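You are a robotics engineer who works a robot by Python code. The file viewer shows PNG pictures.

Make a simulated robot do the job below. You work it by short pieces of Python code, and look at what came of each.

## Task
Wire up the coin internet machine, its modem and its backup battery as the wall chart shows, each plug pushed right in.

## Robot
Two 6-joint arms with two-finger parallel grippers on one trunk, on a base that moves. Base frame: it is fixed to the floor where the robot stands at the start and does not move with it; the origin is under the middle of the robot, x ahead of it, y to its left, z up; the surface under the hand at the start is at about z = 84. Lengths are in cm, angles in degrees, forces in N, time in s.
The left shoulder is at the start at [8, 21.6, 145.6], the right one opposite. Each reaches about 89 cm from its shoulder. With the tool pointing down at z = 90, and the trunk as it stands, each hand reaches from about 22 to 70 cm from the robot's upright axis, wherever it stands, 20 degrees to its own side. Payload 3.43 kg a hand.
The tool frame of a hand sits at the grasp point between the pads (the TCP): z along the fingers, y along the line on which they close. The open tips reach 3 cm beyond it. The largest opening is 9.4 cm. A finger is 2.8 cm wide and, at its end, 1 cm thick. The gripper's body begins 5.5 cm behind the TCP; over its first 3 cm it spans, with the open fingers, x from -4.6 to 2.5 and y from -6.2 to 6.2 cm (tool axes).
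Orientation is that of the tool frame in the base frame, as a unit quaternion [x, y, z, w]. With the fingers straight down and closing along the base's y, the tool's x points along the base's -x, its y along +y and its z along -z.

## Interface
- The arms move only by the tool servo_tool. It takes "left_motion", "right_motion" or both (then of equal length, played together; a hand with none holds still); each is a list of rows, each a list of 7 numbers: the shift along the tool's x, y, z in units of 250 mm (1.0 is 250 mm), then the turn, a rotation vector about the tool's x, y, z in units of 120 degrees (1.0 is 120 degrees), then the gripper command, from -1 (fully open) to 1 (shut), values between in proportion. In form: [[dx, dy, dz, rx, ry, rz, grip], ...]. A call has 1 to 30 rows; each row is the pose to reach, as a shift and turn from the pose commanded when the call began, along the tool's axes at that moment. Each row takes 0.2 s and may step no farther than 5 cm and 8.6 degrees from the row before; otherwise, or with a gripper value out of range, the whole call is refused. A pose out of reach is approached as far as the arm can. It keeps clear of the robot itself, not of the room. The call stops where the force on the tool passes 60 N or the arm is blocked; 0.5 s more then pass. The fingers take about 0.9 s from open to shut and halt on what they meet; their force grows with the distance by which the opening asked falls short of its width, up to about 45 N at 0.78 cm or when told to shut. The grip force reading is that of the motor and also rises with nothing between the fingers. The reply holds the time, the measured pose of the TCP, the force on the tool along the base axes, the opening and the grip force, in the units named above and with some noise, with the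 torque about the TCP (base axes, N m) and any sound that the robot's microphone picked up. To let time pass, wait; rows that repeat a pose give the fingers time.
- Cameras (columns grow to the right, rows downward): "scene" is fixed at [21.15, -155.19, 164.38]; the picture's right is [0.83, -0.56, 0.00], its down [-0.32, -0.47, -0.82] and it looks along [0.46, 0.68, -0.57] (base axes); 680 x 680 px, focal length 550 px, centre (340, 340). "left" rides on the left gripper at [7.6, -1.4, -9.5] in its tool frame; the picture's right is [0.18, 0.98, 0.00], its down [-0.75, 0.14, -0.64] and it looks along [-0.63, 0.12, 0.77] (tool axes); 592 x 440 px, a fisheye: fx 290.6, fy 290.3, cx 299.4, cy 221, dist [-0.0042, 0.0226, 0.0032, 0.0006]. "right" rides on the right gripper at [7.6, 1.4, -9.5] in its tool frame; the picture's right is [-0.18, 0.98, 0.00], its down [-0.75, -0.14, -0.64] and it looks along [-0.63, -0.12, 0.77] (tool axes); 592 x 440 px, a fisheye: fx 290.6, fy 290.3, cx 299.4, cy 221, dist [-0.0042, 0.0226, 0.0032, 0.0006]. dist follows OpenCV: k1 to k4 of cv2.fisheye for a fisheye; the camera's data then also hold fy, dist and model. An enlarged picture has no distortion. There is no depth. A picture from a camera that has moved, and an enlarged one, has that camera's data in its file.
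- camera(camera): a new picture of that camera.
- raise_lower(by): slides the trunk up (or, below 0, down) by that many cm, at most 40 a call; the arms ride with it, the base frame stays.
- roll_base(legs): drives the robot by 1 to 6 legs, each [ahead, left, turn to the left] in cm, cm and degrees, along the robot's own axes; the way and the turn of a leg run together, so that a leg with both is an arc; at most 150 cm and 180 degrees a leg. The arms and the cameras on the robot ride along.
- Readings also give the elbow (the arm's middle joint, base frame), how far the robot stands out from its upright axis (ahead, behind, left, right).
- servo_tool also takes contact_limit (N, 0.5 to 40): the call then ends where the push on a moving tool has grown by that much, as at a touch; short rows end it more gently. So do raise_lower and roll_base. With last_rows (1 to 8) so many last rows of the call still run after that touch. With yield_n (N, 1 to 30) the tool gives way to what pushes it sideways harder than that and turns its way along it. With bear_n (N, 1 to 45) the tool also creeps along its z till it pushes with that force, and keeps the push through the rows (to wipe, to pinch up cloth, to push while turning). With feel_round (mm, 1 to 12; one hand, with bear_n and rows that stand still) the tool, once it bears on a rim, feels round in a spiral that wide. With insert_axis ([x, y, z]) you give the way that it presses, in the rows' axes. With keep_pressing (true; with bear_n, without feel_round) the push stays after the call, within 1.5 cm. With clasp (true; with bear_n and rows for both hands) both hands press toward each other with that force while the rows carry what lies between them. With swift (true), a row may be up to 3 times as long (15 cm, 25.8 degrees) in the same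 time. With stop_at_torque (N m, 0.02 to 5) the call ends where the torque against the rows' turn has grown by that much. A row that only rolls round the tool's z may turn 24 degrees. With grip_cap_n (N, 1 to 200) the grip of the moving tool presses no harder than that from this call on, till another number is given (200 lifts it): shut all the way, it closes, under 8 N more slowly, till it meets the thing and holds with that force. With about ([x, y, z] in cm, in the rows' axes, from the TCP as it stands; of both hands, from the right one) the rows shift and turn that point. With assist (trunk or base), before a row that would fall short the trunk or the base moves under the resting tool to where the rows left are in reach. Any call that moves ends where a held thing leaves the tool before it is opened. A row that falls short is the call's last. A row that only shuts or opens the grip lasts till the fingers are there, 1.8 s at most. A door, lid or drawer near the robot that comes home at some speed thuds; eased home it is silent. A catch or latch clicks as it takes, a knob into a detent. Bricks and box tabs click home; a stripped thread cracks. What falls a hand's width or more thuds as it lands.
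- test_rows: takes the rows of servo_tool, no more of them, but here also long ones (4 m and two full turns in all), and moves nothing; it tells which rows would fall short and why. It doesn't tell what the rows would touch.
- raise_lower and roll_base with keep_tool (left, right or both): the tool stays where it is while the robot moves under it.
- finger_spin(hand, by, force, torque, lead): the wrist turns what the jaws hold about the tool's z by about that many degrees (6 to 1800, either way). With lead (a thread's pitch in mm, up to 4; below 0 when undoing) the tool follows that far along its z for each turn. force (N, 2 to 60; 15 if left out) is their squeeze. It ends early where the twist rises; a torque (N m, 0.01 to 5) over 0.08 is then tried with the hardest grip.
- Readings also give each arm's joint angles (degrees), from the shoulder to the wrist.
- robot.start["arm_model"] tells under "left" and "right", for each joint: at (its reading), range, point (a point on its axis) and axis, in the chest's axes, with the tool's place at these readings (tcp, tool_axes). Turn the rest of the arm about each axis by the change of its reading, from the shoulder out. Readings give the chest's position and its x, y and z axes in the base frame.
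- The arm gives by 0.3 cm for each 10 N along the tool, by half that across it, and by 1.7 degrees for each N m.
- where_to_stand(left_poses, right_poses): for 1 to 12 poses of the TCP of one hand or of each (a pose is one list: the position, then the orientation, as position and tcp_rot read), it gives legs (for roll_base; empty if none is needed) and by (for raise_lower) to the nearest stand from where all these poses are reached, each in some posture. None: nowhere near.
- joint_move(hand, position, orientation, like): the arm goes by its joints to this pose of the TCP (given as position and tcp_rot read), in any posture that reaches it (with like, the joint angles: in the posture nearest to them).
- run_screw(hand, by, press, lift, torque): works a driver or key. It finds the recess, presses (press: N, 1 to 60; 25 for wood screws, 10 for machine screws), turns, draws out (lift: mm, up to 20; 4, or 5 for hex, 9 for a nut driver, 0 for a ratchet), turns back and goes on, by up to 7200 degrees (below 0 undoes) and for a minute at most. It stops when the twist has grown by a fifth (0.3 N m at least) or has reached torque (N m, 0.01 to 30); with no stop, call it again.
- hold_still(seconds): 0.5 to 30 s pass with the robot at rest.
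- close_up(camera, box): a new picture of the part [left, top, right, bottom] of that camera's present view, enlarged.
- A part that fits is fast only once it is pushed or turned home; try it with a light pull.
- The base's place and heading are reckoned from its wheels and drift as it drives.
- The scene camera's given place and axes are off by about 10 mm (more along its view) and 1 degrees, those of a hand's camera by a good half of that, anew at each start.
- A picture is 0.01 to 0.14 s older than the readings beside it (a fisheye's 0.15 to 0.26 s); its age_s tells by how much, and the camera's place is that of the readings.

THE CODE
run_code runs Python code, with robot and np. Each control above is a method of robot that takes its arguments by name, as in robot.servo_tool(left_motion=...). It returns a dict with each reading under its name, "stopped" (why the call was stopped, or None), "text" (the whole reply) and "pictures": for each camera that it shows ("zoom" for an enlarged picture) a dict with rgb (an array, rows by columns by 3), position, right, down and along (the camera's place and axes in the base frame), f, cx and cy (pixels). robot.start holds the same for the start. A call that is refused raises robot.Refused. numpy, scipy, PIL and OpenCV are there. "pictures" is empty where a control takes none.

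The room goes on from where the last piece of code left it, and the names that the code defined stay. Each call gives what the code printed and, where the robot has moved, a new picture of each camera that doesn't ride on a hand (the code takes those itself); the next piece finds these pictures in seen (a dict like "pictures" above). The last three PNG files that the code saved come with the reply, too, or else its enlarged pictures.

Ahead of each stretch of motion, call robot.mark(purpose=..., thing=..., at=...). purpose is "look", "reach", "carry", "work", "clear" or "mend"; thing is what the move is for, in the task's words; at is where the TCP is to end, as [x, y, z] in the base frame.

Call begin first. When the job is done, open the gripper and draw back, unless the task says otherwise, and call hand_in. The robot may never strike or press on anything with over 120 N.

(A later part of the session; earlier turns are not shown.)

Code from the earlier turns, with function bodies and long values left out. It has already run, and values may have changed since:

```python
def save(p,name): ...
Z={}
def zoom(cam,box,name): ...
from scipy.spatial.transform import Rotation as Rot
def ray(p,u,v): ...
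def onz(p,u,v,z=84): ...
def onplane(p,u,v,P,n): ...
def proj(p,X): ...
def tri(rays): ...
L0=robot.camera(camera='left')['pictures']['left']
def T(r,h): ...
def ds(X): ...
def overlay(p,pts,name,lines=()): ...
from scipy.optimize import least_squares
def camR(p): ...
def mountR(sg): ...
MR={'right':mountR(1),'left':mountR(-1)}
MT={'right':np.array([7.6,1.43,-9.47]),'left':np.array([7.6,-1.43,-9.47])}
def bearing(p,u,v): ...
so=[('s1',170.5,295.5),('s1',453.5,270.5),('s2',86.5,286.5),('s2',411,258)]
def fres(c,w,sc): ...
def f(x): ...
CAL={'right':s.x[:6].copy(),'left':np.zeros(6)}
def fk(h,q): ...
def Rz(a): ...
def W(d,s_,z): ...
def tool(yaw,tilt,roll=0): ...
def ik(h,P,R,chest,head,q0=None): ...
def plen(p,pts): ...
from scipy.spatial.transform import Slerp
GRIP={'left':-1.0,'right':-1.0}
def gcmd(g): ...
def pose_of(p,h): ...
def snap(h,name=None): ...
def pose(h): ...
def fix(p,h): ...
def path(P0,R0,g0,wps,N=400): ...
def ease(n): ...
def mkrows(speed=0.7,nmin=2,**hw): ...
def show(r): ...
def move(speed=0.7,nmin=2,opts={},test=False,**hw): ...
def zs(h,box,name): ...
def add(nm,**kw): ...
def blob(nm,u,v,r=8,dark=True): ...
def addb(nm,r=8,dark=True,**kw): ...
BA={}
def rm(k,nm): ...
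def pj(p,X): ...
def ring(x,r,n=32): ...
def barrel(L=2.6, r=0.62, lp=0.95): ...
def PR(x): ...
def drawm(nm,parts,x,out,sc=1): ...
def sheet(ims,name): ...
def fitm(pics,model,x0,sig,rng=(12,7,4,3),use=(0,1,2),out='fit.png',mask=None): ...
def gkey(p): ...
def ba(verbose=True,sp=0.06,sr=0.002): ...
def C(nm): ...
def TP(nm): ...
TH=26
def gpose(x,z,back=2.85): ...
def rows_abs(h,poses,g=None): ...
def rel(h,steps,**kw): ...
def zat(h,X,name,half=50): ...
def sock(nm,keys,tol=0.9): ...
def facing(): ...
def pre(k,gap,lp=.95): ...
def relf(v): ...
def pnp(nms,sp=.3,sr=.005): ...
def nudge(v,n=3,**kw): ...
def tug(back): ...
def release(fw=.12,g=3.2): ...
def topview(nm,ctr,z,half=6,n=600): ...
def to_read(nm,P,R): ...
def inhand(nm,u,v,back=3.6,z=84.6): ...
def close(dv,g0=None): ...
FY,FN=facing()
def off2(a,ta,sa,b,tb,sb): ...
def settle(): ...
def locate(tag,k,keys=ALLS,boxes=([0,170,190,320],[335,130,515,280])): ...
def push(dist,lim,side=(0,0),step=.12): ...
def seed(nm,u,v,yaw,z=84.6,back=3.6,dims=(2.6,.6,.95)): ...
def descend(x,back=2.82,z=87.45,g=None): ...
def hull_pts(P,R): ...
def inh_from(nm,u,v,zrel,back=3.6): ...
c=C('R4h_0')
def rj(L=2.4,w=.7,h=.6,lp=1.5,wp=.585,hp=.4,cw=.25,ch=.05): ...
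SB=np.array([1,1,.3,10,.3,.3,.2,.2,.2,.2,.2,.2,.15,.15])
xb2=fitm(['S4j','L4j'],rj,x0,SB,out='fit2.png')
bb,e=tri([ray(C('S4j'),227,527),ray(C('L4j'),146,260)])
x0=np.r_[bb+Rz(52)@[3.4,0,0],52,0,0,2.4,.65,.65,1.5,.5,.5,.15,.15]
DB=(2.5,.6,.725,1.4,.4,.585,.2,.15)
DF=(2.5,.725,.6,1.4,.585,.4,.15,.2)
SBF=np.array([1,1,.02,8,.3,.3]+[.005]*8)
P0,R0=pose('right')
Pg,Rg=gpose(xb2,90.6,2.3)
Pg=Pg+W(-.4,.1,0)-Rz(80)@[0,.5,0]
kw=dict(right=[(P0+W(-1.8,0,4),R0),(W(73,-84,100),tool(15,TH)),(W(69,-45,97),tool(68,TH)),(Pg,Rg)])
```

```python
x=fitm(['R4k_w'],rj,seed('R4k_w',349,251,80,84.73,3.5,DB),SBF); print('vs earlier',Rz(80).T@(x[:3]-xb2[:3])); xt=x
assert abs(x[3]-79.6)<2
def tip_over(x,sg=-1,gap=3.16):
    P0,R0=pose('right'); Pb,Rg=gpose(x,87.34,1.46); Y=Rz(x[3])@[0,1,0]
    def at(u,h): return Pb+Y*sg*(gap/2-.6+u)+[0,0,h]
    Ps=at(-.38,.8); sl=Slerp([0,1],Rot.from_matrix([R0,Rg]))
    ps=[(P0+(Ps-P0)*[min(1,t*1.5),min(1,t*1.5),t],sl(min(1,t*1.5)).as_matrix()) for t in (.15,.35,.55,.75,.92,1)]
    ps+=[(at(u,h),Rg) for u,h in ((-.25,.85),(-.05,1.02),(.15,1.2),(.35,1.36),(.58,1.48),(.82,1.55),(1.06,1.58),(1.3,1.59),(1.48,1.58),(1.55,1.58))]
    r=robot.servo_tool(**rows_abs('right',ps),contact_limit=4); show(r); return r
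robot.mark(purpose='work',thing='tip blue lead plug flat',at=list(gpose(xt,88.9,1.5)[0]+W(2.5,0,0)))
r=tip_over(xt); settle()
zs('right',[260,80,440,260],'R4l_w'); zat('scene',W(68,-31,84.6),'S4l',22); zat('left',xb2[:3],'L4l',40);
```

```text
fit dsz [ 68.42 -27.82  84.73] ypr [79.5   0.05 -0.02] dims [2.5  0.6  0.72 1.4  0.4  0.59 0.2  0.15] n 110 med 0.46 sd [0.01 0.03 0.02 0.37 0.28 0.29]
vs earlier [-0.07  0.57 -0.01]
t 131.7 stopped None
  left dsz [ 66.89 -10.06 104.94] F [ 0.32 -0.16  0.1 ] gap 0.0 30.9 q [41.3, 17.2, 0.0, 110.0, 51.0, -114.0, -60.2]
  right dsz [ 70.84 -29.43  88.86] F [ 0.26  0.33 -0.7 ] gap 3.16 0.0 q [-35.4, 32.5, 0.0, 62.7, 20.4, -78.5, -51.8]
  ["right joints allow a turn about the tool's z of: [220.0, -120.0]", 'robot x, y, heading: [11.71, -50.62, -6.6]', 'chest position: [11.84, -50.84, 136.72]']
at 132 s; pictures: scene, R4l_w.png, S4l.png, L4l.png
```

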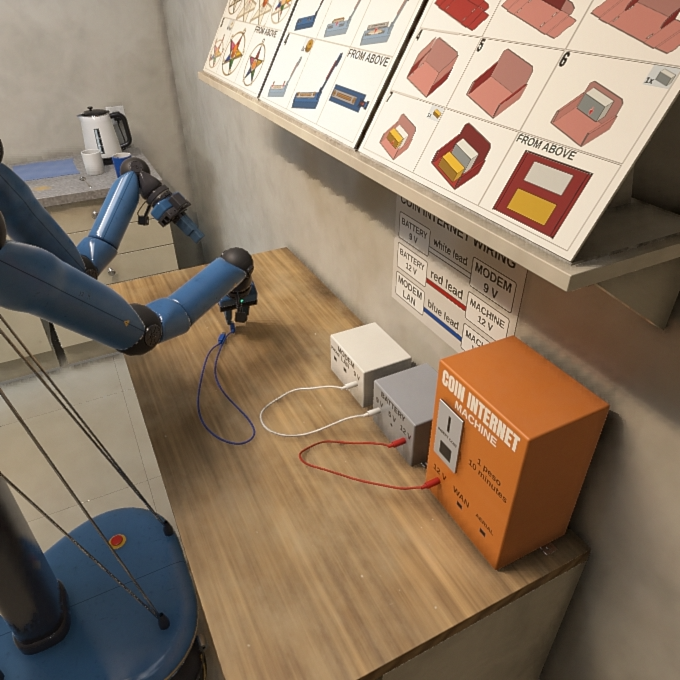

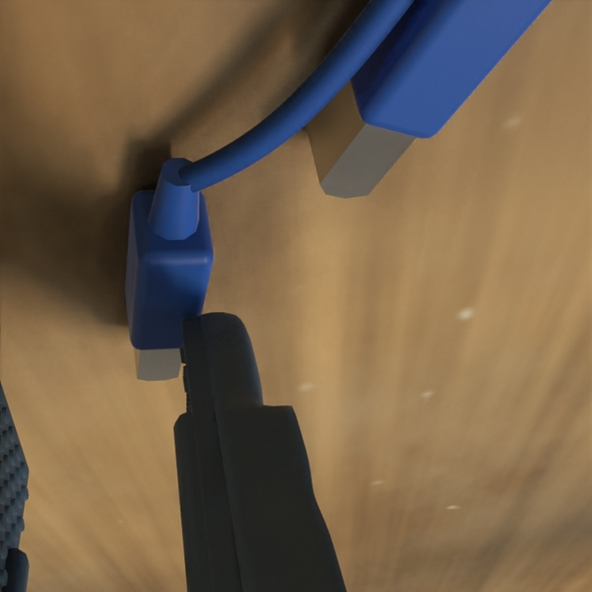

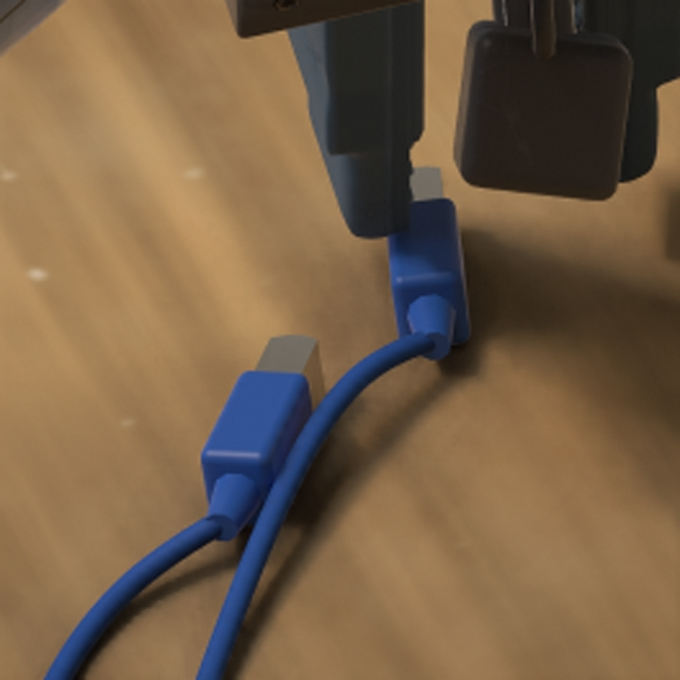

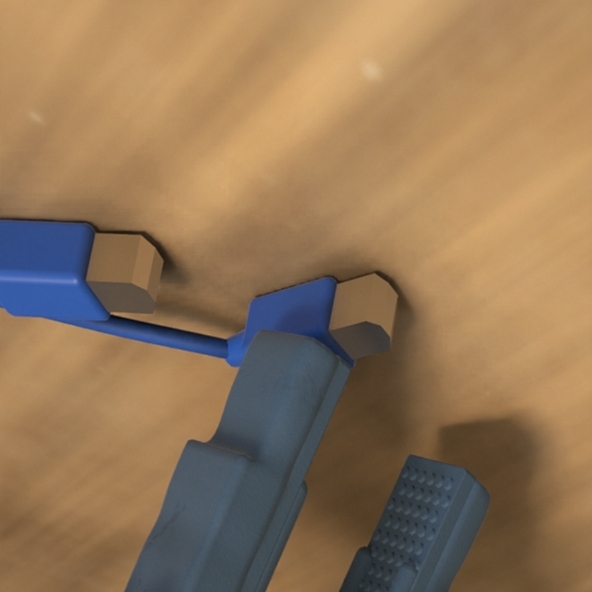

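```python
x=fitm(['R4l_w'],rj,seed('R4l_w',178,172,66,84.73,3.5,DB),SBF,mask=lambda n_,c,q:q[0]>178 and q[1]>308); xt=x
P,R=pose('right'); print('TCP in plug frame',Rz(x[3]).T@(P-x[:3]))
t1=onz(C('R4l_w'),345,196,85.2); print('other tip',Rz(x[3]).T@(t1-x[:3]))
```

```text
fit dsz [ 69.51 -28.06  84.73] ypr [67.84  0.08  0.02] dims [2.5  0.6  0.72 1.4  0.4  0.59 0.2  0.15] n 105 med 0.41 sd [0.01 0.03 0.02 0.38 0.28 0.29]
TCP in plug frame [-0.87 -1.49  4.12]
other tip [-3.46  2.36  0.47]
at 132 s; pictures: fit.png
```

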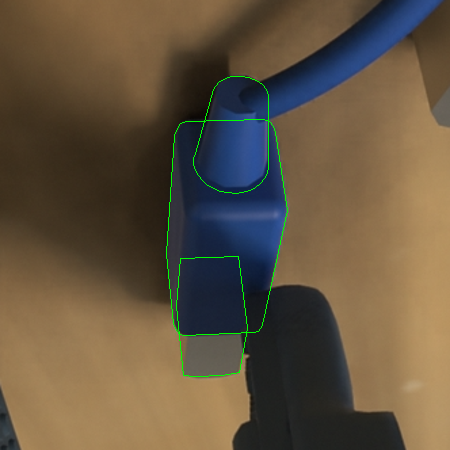

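```python
robot.mark(purpose='mend',thing='roll blue lead plug flat',at=list(gpose(xt,88.2,1.4)[0]+W(1,0,0)))
def touch_top(x,sg=-1,gap=3.16,a=.38,lift=0):
    P0,R0=pose('right'); Pb,Rg=gpose(x,87.34,1.38); Y=Rz(x[3])@[0,1,0]; Ps=Pb+Y*sg*(.6-a-gap/2)+[0,0,1.85]; sl=Slerp([0,1],Rot.from_matrix([R0,Rg]))
    ps=[(P0+(Ps-P0)*t+[0,0,lift*np.sin(np.pi*t**.6)],sl(t).as_matrix()) for t in (.04,.18,.38,.6,.8,.94,1)]+[(Ps-[0,0,.08*i],Rg) for i in range(1,10)]
    r=robot.servo_tool(**rows_abs('right',ps),contact_limit=2.5); show(r); return r
r=touch_top(xt,lift=.3)
zs('right',[170,90,330,250],'R4m_w'); zat('scene',W(68,-31,84.6),'S4m',22); zat('left',xb2[:3],'L4m',40); P,R=pose('right'); print('TCP in plug frame',Rz(xt[3]).T@(P-xt[:3]))
```

```text
t 135.8 stopped stopped in row 15 (right hand): the force on the tool changed by as much as was asked; the commanded pose now lies on the row's line, as far along as the tool got
  left dsz [ 66.88 -10.06 104.94] F [ 0.3  -0.77 -0.5 ] gap 0.0 30.5 q [41.3, 17.2, 0.0, 110.0, 51.0, -114.0, -60.2]
  right dsz [ 67.97 -29.11  88.71] F [-0.4  -0.05  1.8 ] gap 3.17 0.0 q [-39.0, 26.1, 0.0, 73.3, 14.9, -78.0, -35.9]
  ["right joints allow a turn about the tool's z of: [200.0, -130.0]", 'robot x, y, heading: [11.71, -50.62, -6.6]', 'chest position: [11.82, -50.85, 136.71]', "stopped in row 15 (right hand): the force on the tool changed by as much as was asked; the commanded pose now lies on the row's line, as far along as the tool got"]
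TCP in plug frame [-1.4   1.21  4.11]
at 136 s; pictures: scene, R4m_w.png, S4m.png, L4m.png
```

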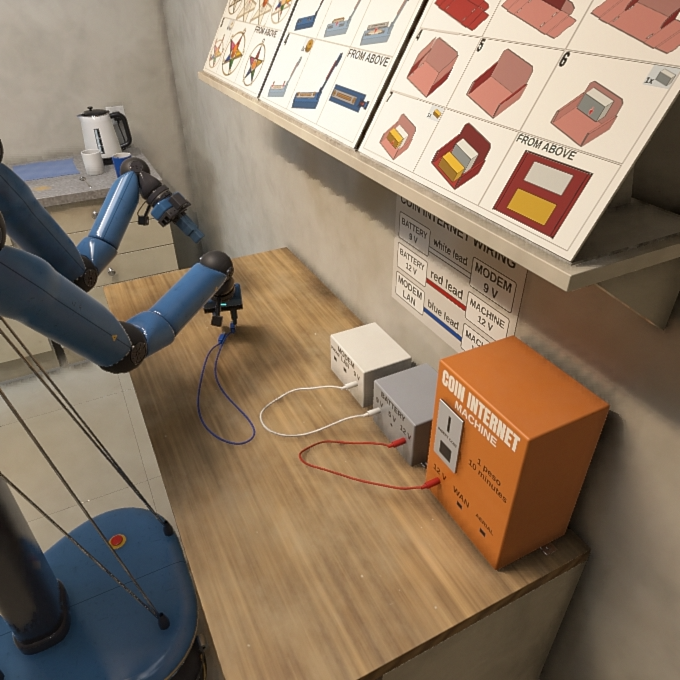

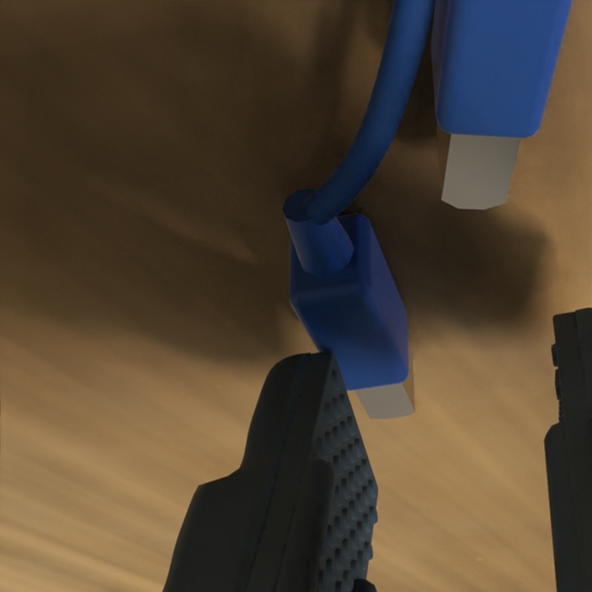

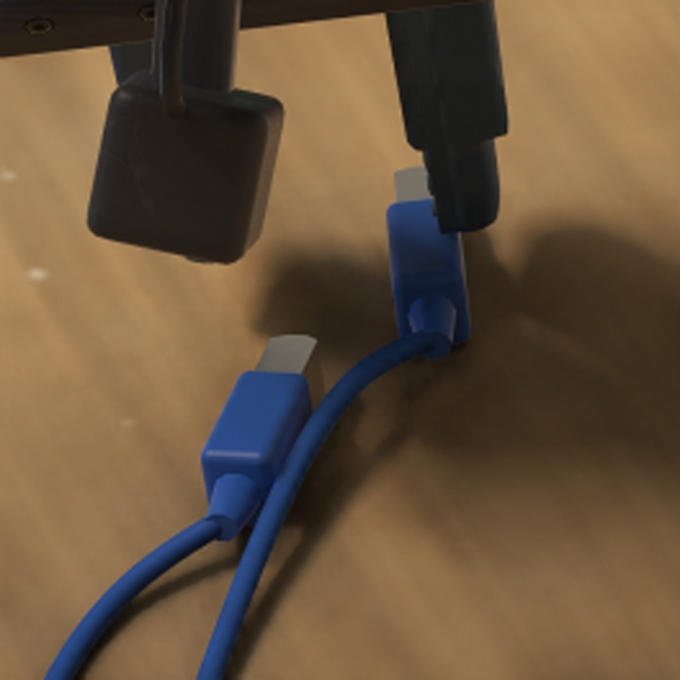

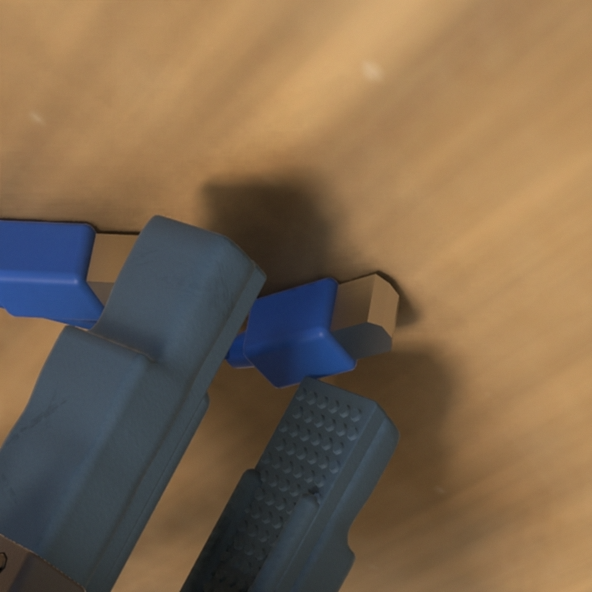

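```python
def roll_over(x,sg=-1):
    Y=Rz(x[3])@[0,sg,0]
    return rel('right',[(Y*u+[0,0,dz],GRIP['right']) for u,dz in ((.12,-.02),(.3,-.02),(.5,-.03),(.7,-.08),(.9,-.15),(1.1,-.26),(1.3,-.41),(1.5,-.6),(1.75,-.75),(2.05,-.8),(2.3,-.8),(2.4,-.8))],contact_limit=10)
r=roll_over(xt); settle()
zs('right',[210,100,370,260],'R4n_w'); zat('scene',W(68,-31,84.6),'S4n',22); zat('left',xb2[:3],'L4n',40);
```

```text
t 138.6 stopped None
  left dsz [ 66.89 -10.06 104.94] F [-0.32  0.16  0.2 ] gap 0.0 30.6 q [41.3, 17.2, 0.0, 110.0, 51.0, -114.1, -60.2]
  right dsz [ 70.34 -29.76  88.  ] F [ 0.52 -0.14 -0.4 ] gap 3.16 0.1 q [-36.9, 28.7, 0.0, 67.6, 15.9, -75.6, -38.8]
  ["right joints allow a turn about the tool's z of: [210.0, -130.0]", 'robot x, y, heading: [11.71, -50.62, -6.6]', 'chest position: [11.84, -50.85, 136.72]']
at 139 s; pictures: scene, R4n_w.png, S4n.png, L4n.png
```

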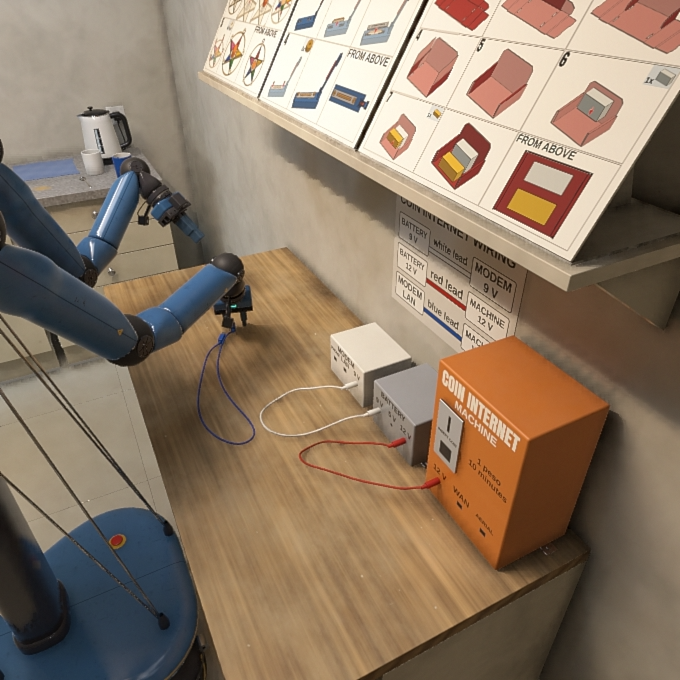

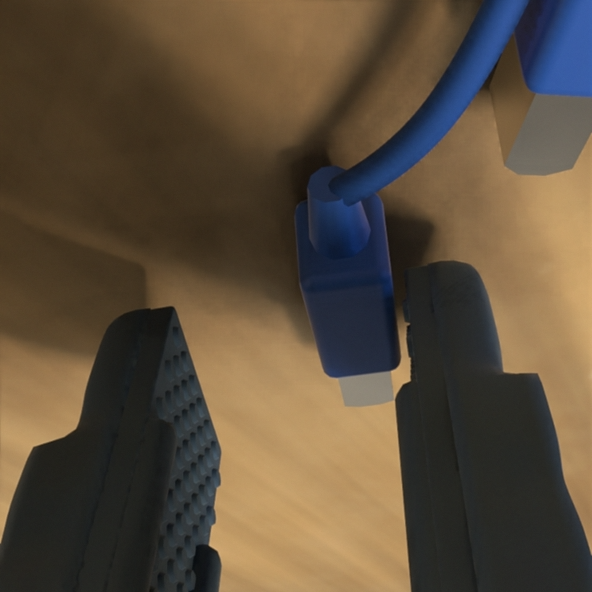

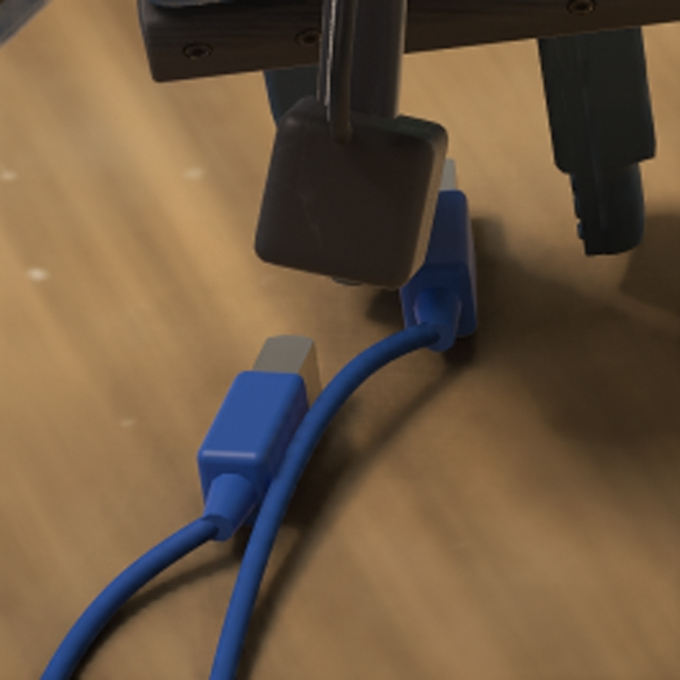

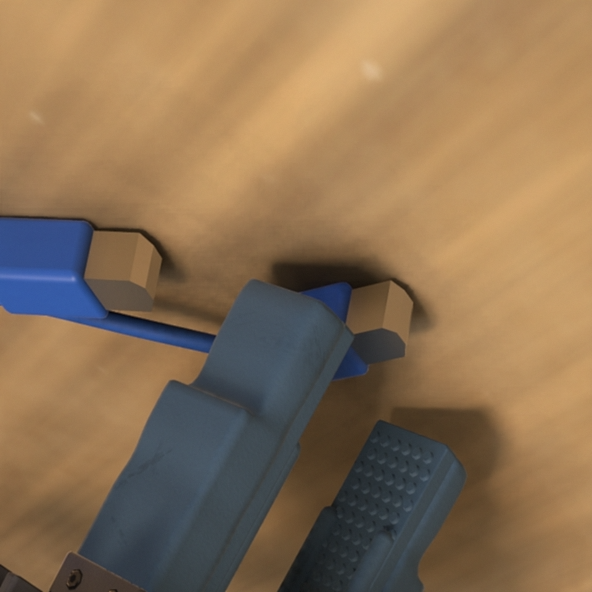

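```python
x=fitm(['R4n_w'],rj,seed('R4n_w',328,183,65,84.73,3.5,DB),SBF); xt=x
def lpose(x,z,ahead=1.55):
    P=x[:3]+Rz(x[3])@[ahead,0,0]; return np.array([P[0],P[1],z]),tool(x[3]-180,0)
HP=W(72,-47,95)
def lhand(front,yaw,zrel,ahead=1.55):
    Q=Rz(yaw)@Rot.from_euler('x',-90,degrees=True).as_matrix(); return front+Q@[ahead,0,zrel],Q@tool(-180,0)
ch=np.array(r['chest position'])
Pl,Rl=lpose(xt,91.5); Pl=Pl+W(.2,0,0)
print(ik('left',Pl,Rl,ch,-6.6,[0,20,0,90,0,-105,-100]),ik('left',*lpose(xt,87.2),ch,-6.6,[0,20,0,90,0,-105,-100]),ik('left',*lhand(HP,FY,2.45),ch,-6.6,[0,20,0,70,80,-90,-160]),ik('left',*lhand(HP,FY,2.45),ch,-6.6,[0,20,0,70,80,-90,160]))
for yy in (10,25,40,65): print(yy,ik('left',*lhand(HP,yy,2.45),ch,-6.6,[0,20,0,70,80,-90,-160]))
```

```text
fit dsz [ 69.92 -27.97  84.73] ypr [65.66  0.04 -0.06] dims [2.5  0.6  0.72 1.4  0.4  0.59 0.2  0.15] n 139 med 0.51 sd [0.02 0.03 0.02 0.27 0.28 0.28]
(array([   1.,   17.,    0.,   96.,   -0., -113., -108.]), 0.0, array([ 40., -27., 103.])) (array([   1.,   15.,    0.,   90.,   -0., -106., -108.]), 0.0, array([ 39., -27., 103.])) (array([   3.,   17.,    0.,   72.,   84.,  -91., -172.]), 4.47, array([ 40., -26., 103.])) (array([  4.,  23.,   0.,  56.,  89., -94., 169.]), 0.0, array([ 43., -26., 105.]))
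10 (array([   3.,    8.,    0.,   83.,   84.,  -75., -172.]), 3.03, array([ 34., -27., 101.]))
25 (array([   0.,   -1.,    0.,   92.,   84.,  -58., -172.]), 2.22, array([ 29., -27., 100.]))
40 (array([  -6.,   -8.,    0.,   98.,   83.,  -37., -172.]), 1.61, array([ 25., -27., 100.]))
65 (array([ -24.,  -13.,    0.,   99.,   61.,    7., -150.]), 0.0, array([ 22., -26., 101.]))
at 139 s; pictures: fit.png
```

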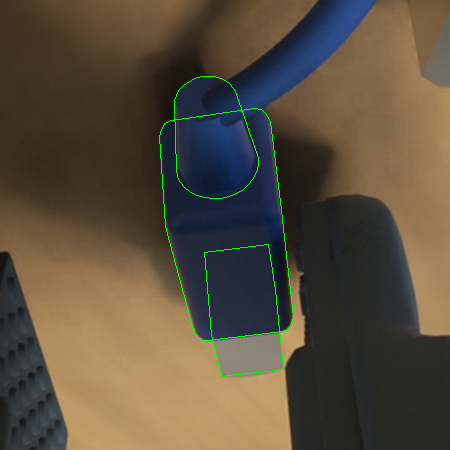

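```python
def lpose(x,z,ahead=1.6):
    P=x[:3]+Rz(x[3])@[ahead,0,0]; return np.array([P[0],P[1],z]),tool(x[3],0)
def lhand(front,yaw,zrel,ahead=1.6,roll=-90):
    Q=Rz(yaw)@Rot.from_euler('x',roll,degrees=True).as_matrix(); return front+Q@[ahead,0,zrel],Q@tool(0,0)
Pl,Rl=lpose(xt,90.3); Pl=Pl+W(.2,0,0)
print(ik('left',Pl,Rl,ch,-6.6,[0,20,0,90,0,-105,70]),ik('left',*lhand(HP,FY,2.45),ch,-6.6,[0,20,0,70,80,-90,0]))
P0,R0=pose('right'); WAIT=(W(65.5,-49,102.5),tool(FY,TH))
kw=dict(right=[(P0+W(0,-.5,4),R0),(W(68,-40,99),tool(40,TH)),WAIT],left=[(W(68,-14,101),tool(0,22),gcmd(2.6)),(Pl+W(0,2,2.2),tool(55,4)),(Pl,Rl)])
move(test=True,**kw)
```

```text
(array([   1.,   16.,    0.,   94.,   -0., -111.,   71.]), 0.0, array([ 40., -27., 103.])) (array([  4.,  23.,   0.,  56.,  89., -94., -11.]), 0.0, array([ 43., -26., 105.]))
every row is in reach
at 139 s; pictures: scene
```

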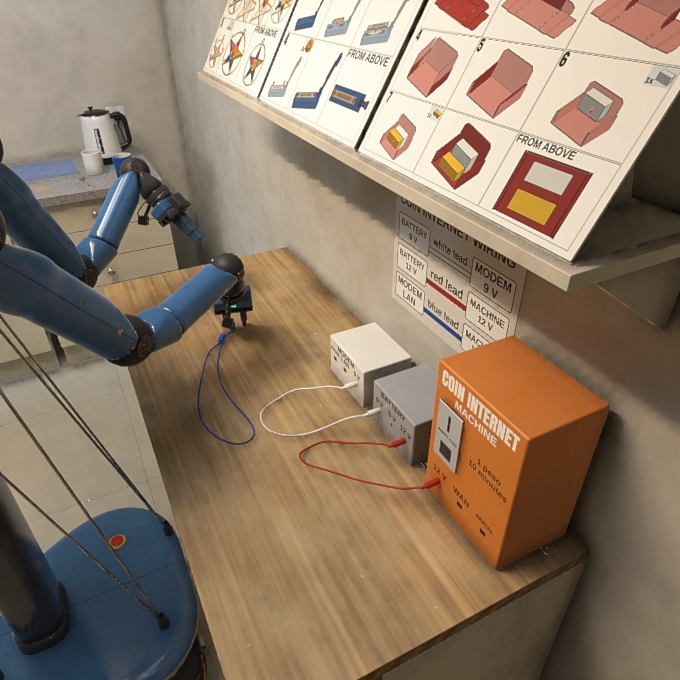

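```python
robot.mark(purpose='reach',thing='blue lead plug',at=list(lpose(xt,87.2)[0]))
r=move(speed=.65,**kw); settle()
zs('left',[200,60,400,260],'L4o_w'); zat('scene',W(69,-28,86),'S4o',30); snap('right','R4o')
print(proj(C('L4o_w'),xt[:3]-PR(xt)@[3.5,0,0]))
P,R=TP('L4o_w'); g=r['left_finger_gap']; print([proj(C('L4o_w'),P+R@[sx*1.37,sy*g/2,3]).round(0) for sx in (1,-1) for sy in (-1,1)])
```

```text
t 144.6 stopped None
  left dsz [ 70.67 -26.43  90.43] F [-0.6  -0.88  0.5 ] gap 2.49 0.0 q [0.7, 16.7, 0.0, 94.3, 0.1, -111.0, 71.4]
  right dsz [ 65.5  -49.08 102.57] F [ 0.01 -0.1   1.  ] gap 3.16 0.1 q [-34.7, 12.4, 0.0, 120.5, -15.6, -110.5, 27.2]
  ["left joints allow a turn about the tool's z of: [240.0, -100.0]", "right joints allow a turn about the tool's z of: [140.0, -200.0]", 'robot x, y, heading: [11.71, -50.62, -6.6]', 'chest position: [11.82, -50.85, 136.72]']
[365.27  32.32]
[array([242., 277.]), array([372., 300.]), array([223., 399.]), array([339., 418.])]
at 145 s; pictures: scene, L4o_w.png, S4o.png, R4o.png
```

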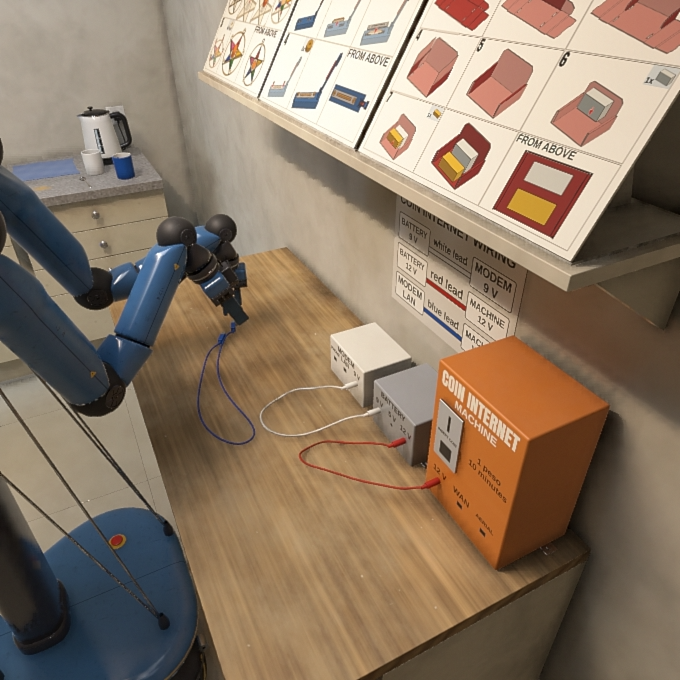

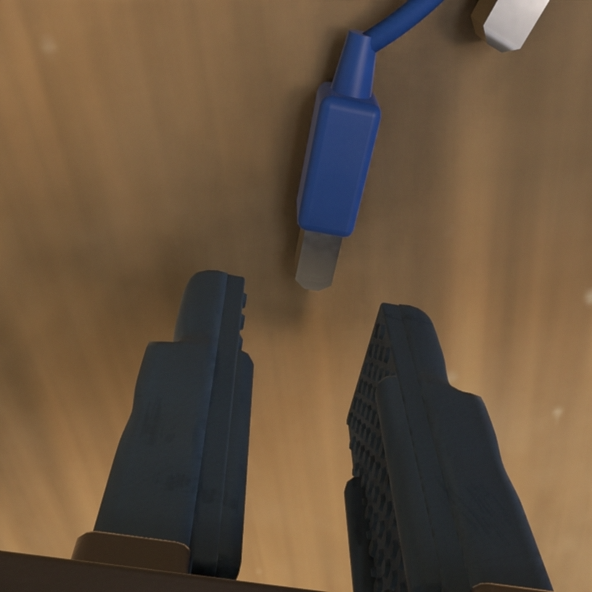

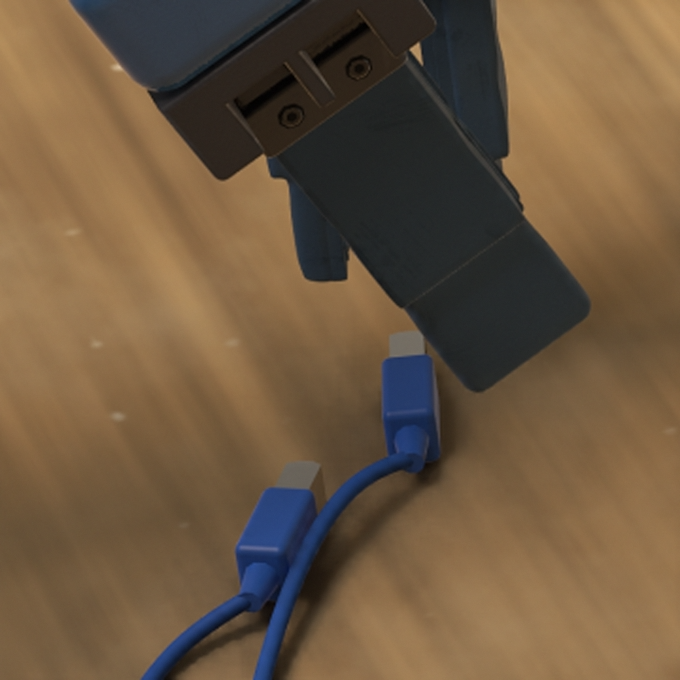

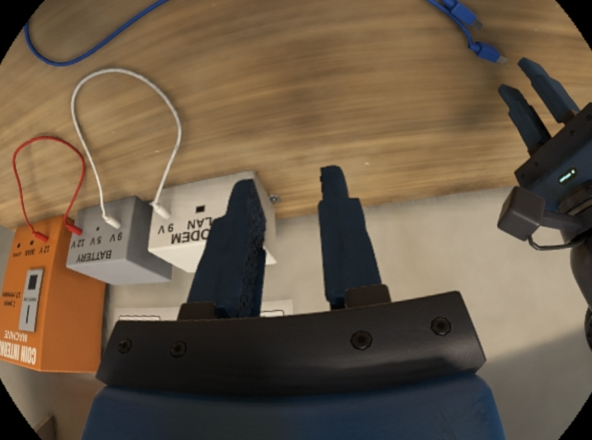

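```python
Rm=Rot.from_rotvec(CAL['right'][3:]).as_matrix()@MR['right']; tm=MT['right']+CAL['right'][:3]
SC=[]
for n_,u,v in so:
    d=Rm@bearing(Z[n_],u,v); SC.append(tm+d*(2.0-tm[0])/d[0])
print(np.array(SC))
Lo=[(Z['L4o_w'],244,277,[1.37,-g/2,3]),(Z['L4o_w'],382,303,[1.37,g/2,3]),(Z['L4o_w'],347,423,[-1.37,g/2,3]),(L0,211,133,[1.37,-4.7,3]),(L0,395,165,[1.37,4.7,3]),(L0,378.5,204,[-1.37,4.7,3])]+[(L0,u,v,X) for (u,v),X in zip([(151,268),(230,281.5),(415.5,300),(469,301)],SC)]
c0=CAL['left'].copy()
def f(c):
    M=Rot.from_rotvec(c[3:]).as_matrix()@MR['left']; e=[]
    for p,u,v,X in Lo:
        q=M.T@(np.array(X)-MT['left']-c[:3]); e+=list((q/np.linalg.norm(q)-bearing(p,u,v))/.004)
    return np.r_[e,(c-c0)/[.17,.17,.19,.004,.004,.004]]
s=least_squares(f,c0); print(c0[:3],s.x[:3],np.degrees(s.x[3:]),np.abs(s.fun).max()); CAL['left']=s.x
x=fitm(['L4o_w'],rj,seed('L4o_w',361,38,66,84.73,3.5,DB),SBF); print('vs right cam',Rz(66).T@(x[:3]-xt[:3])); xl=x
def ldescend(x,z=87.25):
    P0,R0=pose('left'); Pg,Rg=lpose(x,z); sl=Slerp([0,1],Rot.from_matrix([R0,Rg]))
    ps=[(P0+(Pg-P0)*[min(1,t*1.3),min(1,t*1.3),t],sl(min(1,t*1.3)).as_matrix()) for t in (.12,.28,.44,.6,.75,.87,.95,.99,1)]
    r=robot.servo_tool(**rows_abs('left',ps),contact_limit=3); show(r); return r
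assert np.linalg.norm(x[:3]-xt[:3])<.8
r=ldescend(xl)
zs('left',[230,50,390,210],'L4p_w'); zat('right',xl[:3],'R4p',40);
```

```text
[[ 2.   -4.23 -6.12]
 [ 2.   -2.33 -6.12]
 [ 2.    2.27 -6.1 ]
 [ 2.    4.15 -6.1 ]]
[-0.34 -0.05 -0.42] [-0.37 -0.39 -0.59] [-0.76  0.38 -0.51] 3.0678080217288497
fit dsz [ 70.12 -28.01  84.73] ypr [65.97  0.    0.07] dims [2.5  0.6  0.72 1.4  0.4  0.58 0.2  0.15] n 141 med 0.46 sd [0.01 0.02 0.02 0.32 0.3  0.29]
vs right cam [ 0.02 -0.2  -0.  ]
t 147.3 stopped None
  left dsz [ 70.36 -26.64  87.26] F [-0.8   0.81  1.  ] gap 2.49 0.0 q [0.6, 15.4, 0.0, 90.6, 0.1, -106.0, 72.0]
  right dsz [ 65.52 -49.07 102.57] F [-0.16  0.48 -0.2 ] gap 3.16 0.0 q [-34.7, 12.4, 0.0, 120.5, -15.6, -110.5, 27.1]
  ["left joints allow a turn about the tool's z of: [240.0, -100.0]", 'robot x, y, heading: [11.71, -50.62, -6.6]', 'chest position: [11.84, -50.85, 136.72]']
at 147 s; pictures: scene, fit.png, L4p_w.png, R4p.png
```

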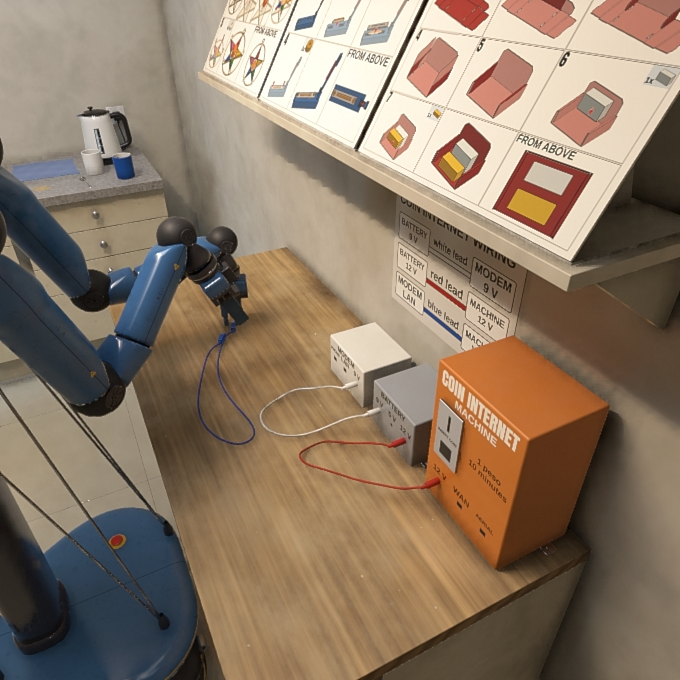

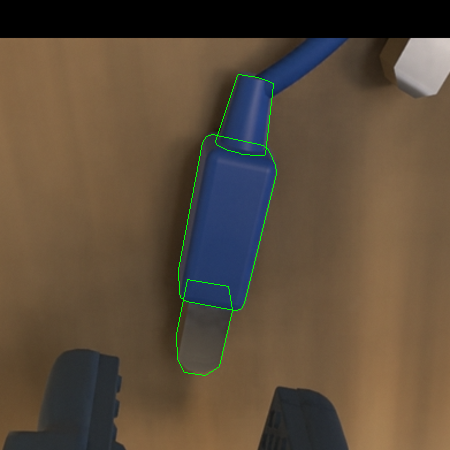

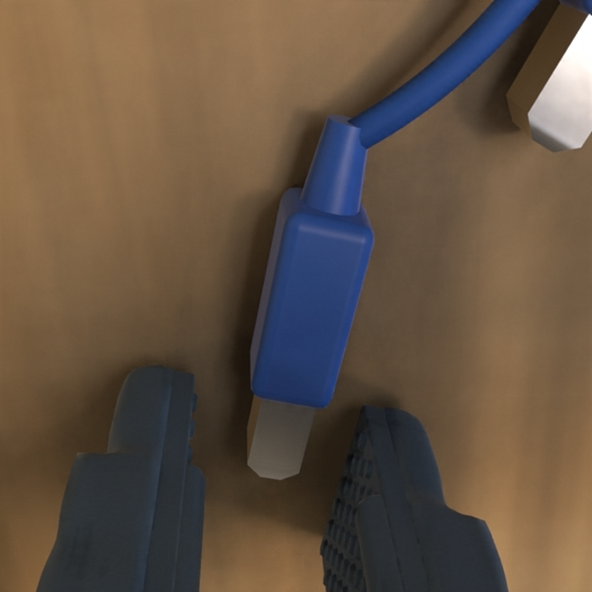

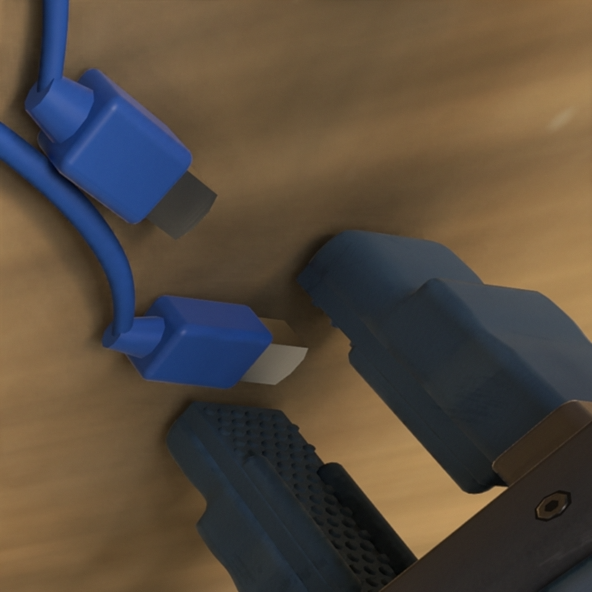

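```python
z3=np.zeros(3)
r=rel('left',[(z3,gcmd(1.9)),(z3,gcmd(1.3)),(z3,gcmd(.9)),(z3,1.0)],grip_cap_n=25)
zs('left',[230,50,390,210],'L4q_w'); zat('right',xl[:3],'R4q',40)
P0,R0=pose('left'); ZREL=P0[2]-84.73; print(ZREL)
Ph,Rh=lhand(HP,FY,ZREL)
kw=dict(left=[(P0+[0,0,3],R0),lhand(W(72,-37,94),30,ZREL,roll=-45),(Ph,Rh)]); move(test=True,**kw)
```

```text
t 148.9 stopped None
  left dsz [ 70.51 -26.7   87.35] F [-1.69  0.6   0.7 ] gap 0.68 37.0 q [0.6, 15.5, 0.0, 90.4, 0.2, -106.1, 72.0]
  right dsz [ 65.51 -49.07 102.58] F [-0.24 -0.53 -0.6 ] gap 3.16 0.0 q [-34.7, 12.4, 0.0, 120.5, -15.6, -110.5, 27.1]
  ["left joints allow a turn about the tool's z of: [240.0, -100.0]", 'robot x, y, heading: [11.71, -50.62, -6.6]', 'chest position: [11.82, -50.86, 136.72]']
2.7226963854041486
every row is in reach
at 149 s; pictures: scene, L4q_w.png, R4q.png
```

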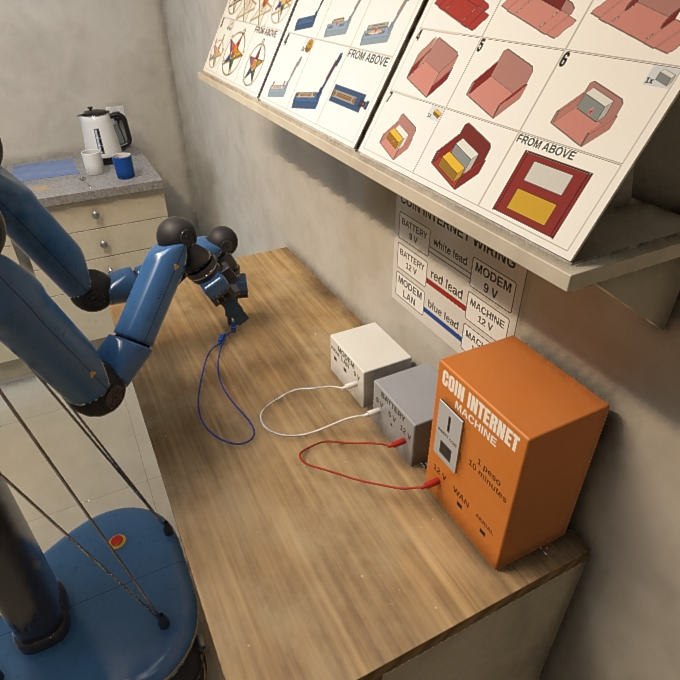

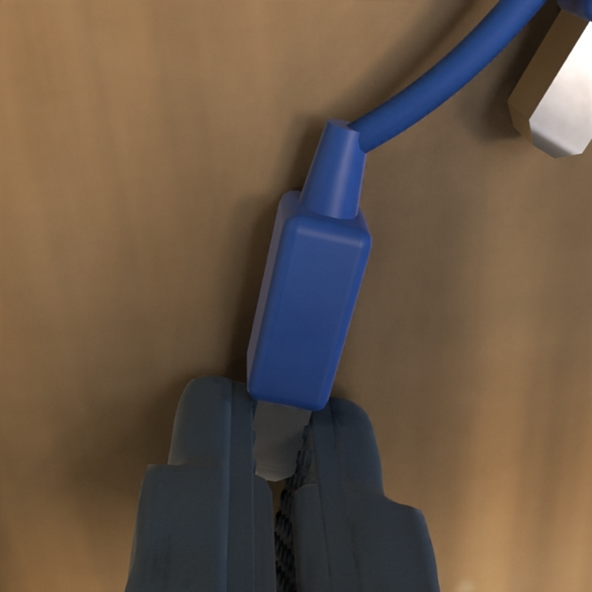

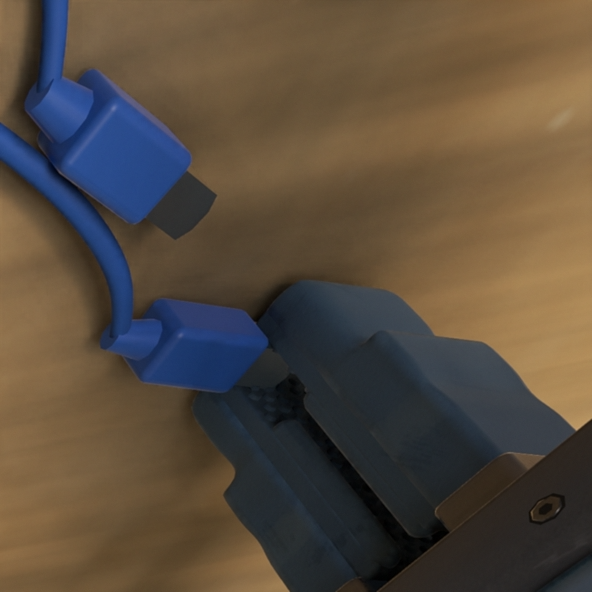

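```python
robot.mark(purpose='carry',thing='blue lead plug, rolled flat, to the right hand',at=list(Ph))
r=move(speed=.65,**kw); settle()
zs('left',[230,50,390,210],'L4r_w'); zs('right',[190,70,370,250],'R4r_w'); zat('scene',HP,'S4r',35)
print(proj(C('R4r_w'),HP-FN*3.5),proj(C('L4r_w'),HP-FN*3.5))
```

```text
t 154.2 stopped None
  left dsz [ 73.43 -44.58  94.78] F [ 0.05 -0.4  -1.  ] gap 0.68 37.0 q [3.5, 22.7, 0.0, 56.2, 89.1, -94.1, -11.1]
  right dsz [ 65.52 -49.07 102.58] F [-0.01 -0.71  0.3 ] gap 3.16 0.0 q [-34.7, 12.4, 0.0, 120.5, -15.6, -110.5, 27.1]
  ["left joints allow a turn about the tool's z of: [160.0, -180.0]", 'robot x, y, heading: [11.71, -50.62, -6.6]', 'chest position: [11.83, -50.85, 136.72]']
[428.69 262.79] [328.01 133.95]
at 155 s; pictures: scene, L4r_w.png, R4r_w.png, S4r.png
```

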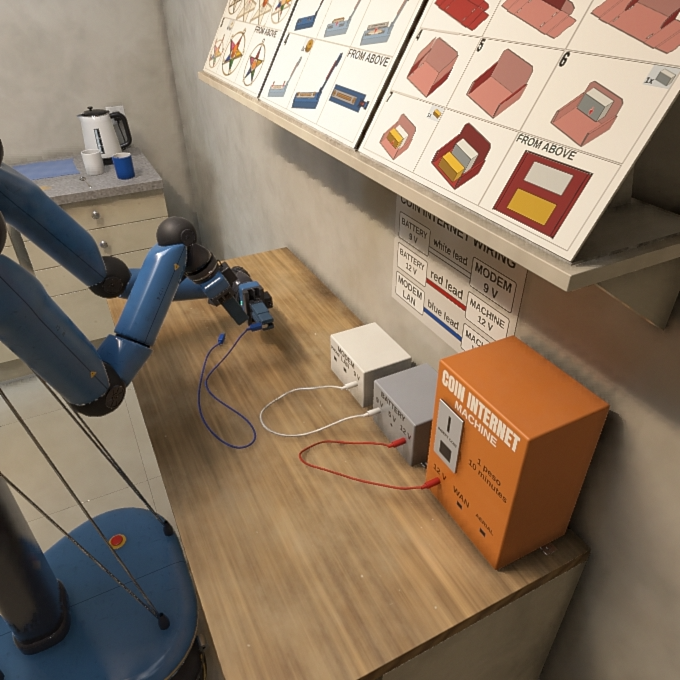

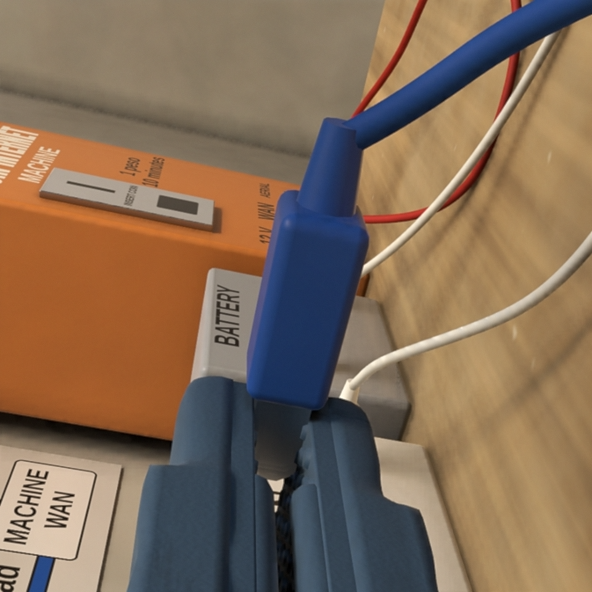

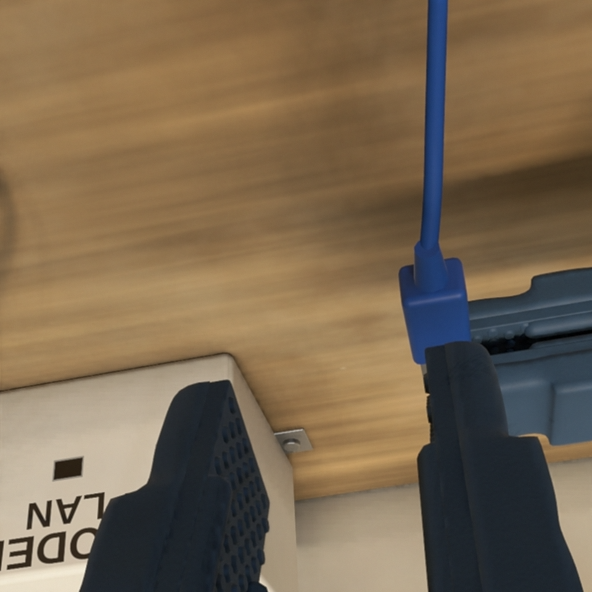

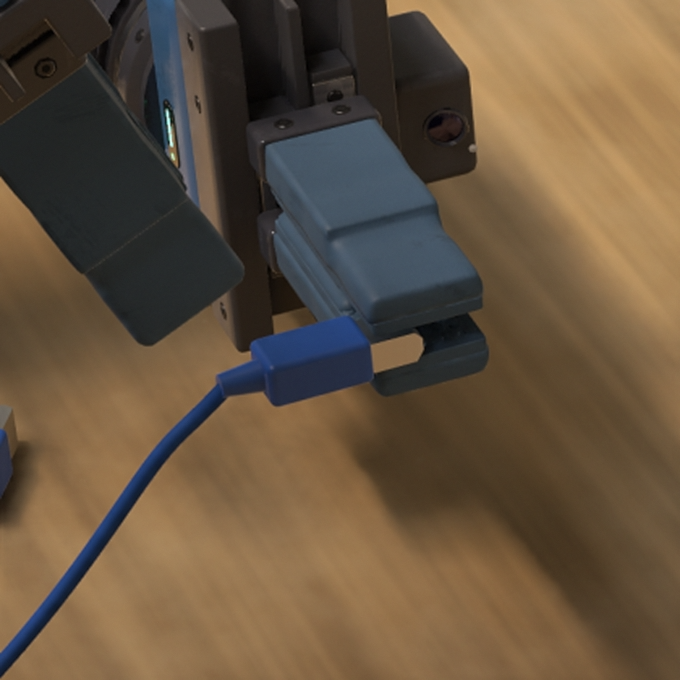

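```python
SBA=np.array([1,1,1,3,2,1]+[.005]*8)
def plug_from_left():
    P,R=pose('left'); return P+R@[1.6,0,ZREL]
x0=np.r_[plug_from_left(),FY,0,0,DF]
bb,e=tri([ray(C('R4r_w'),428,250),ray(C('L4r_w'),346,127)]); print(ds(bb+FN*3.5),e,ds(x0[:3])); x0[:3]=bb+FN*3.5
xh=fitm(['L4r_w','R4r_w'],rj,x0,SBA,use=(0,2),mask=lambda n_,c,q:(n_=='R4r_w' and q[1]>340) or (n_=='L4r_w' and q[1]>380))
Pg,Rg=gpose(np.r_[xh[:3],FY],xh[2]+2.6,3.05)
r=move(speed=.45,opts=dict(contact_limit=3),right=[(Pg-FN*.8+[0,0,2.2],Rg),(Pg,Rg)]); settle()
zs('left',[200,50,390,240],'L4s_w'); zs('right',[235,130,355,250],'R4s_w'); zat('scene',HP,'S4s',30);
```

```text
[ 71.87 -46.98  94.79] [0.02, 0.02] [ 71.89 -47.11  94.73]
fit dsz [ 71.86 -47.    94.84] ypr [-7.24  0.66  0.88] dims [2.5  0.73 0.6  1.4  0.58 0.4  0.15 0.2 ] n 178 med 0.54 sd [0.01 0.04 0.01 1.09 0.38 0.69]
t 157.7 stopped None
  left dsz [ 73.48 -44.61  94.66] F [-0.53 -0.57  0.4 ] gap 0.68 36.8 q [3.5, 22.8, 0.0, 56.1, 89.0, -94.1, -11.2]
  right dsz [ 68.88 -47.23  97.4 ] F [-0.37  0.56  0.1 ] gap 3.16 0.1 q [-34.2, 13.5, 0.0, 108.3, -14.7, -99.8, 29.7]
  ["right joints allow a turn about the tool's z of: [140.0, -200.0]", 'robot x, y, heading: [11.71, -50.62, -6.6]', 'chest position: [11.84, -50.87, 136.72]']
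at 158 s; pictures: scene, L4s_w.png, R4s_w.png, S4s.png
```

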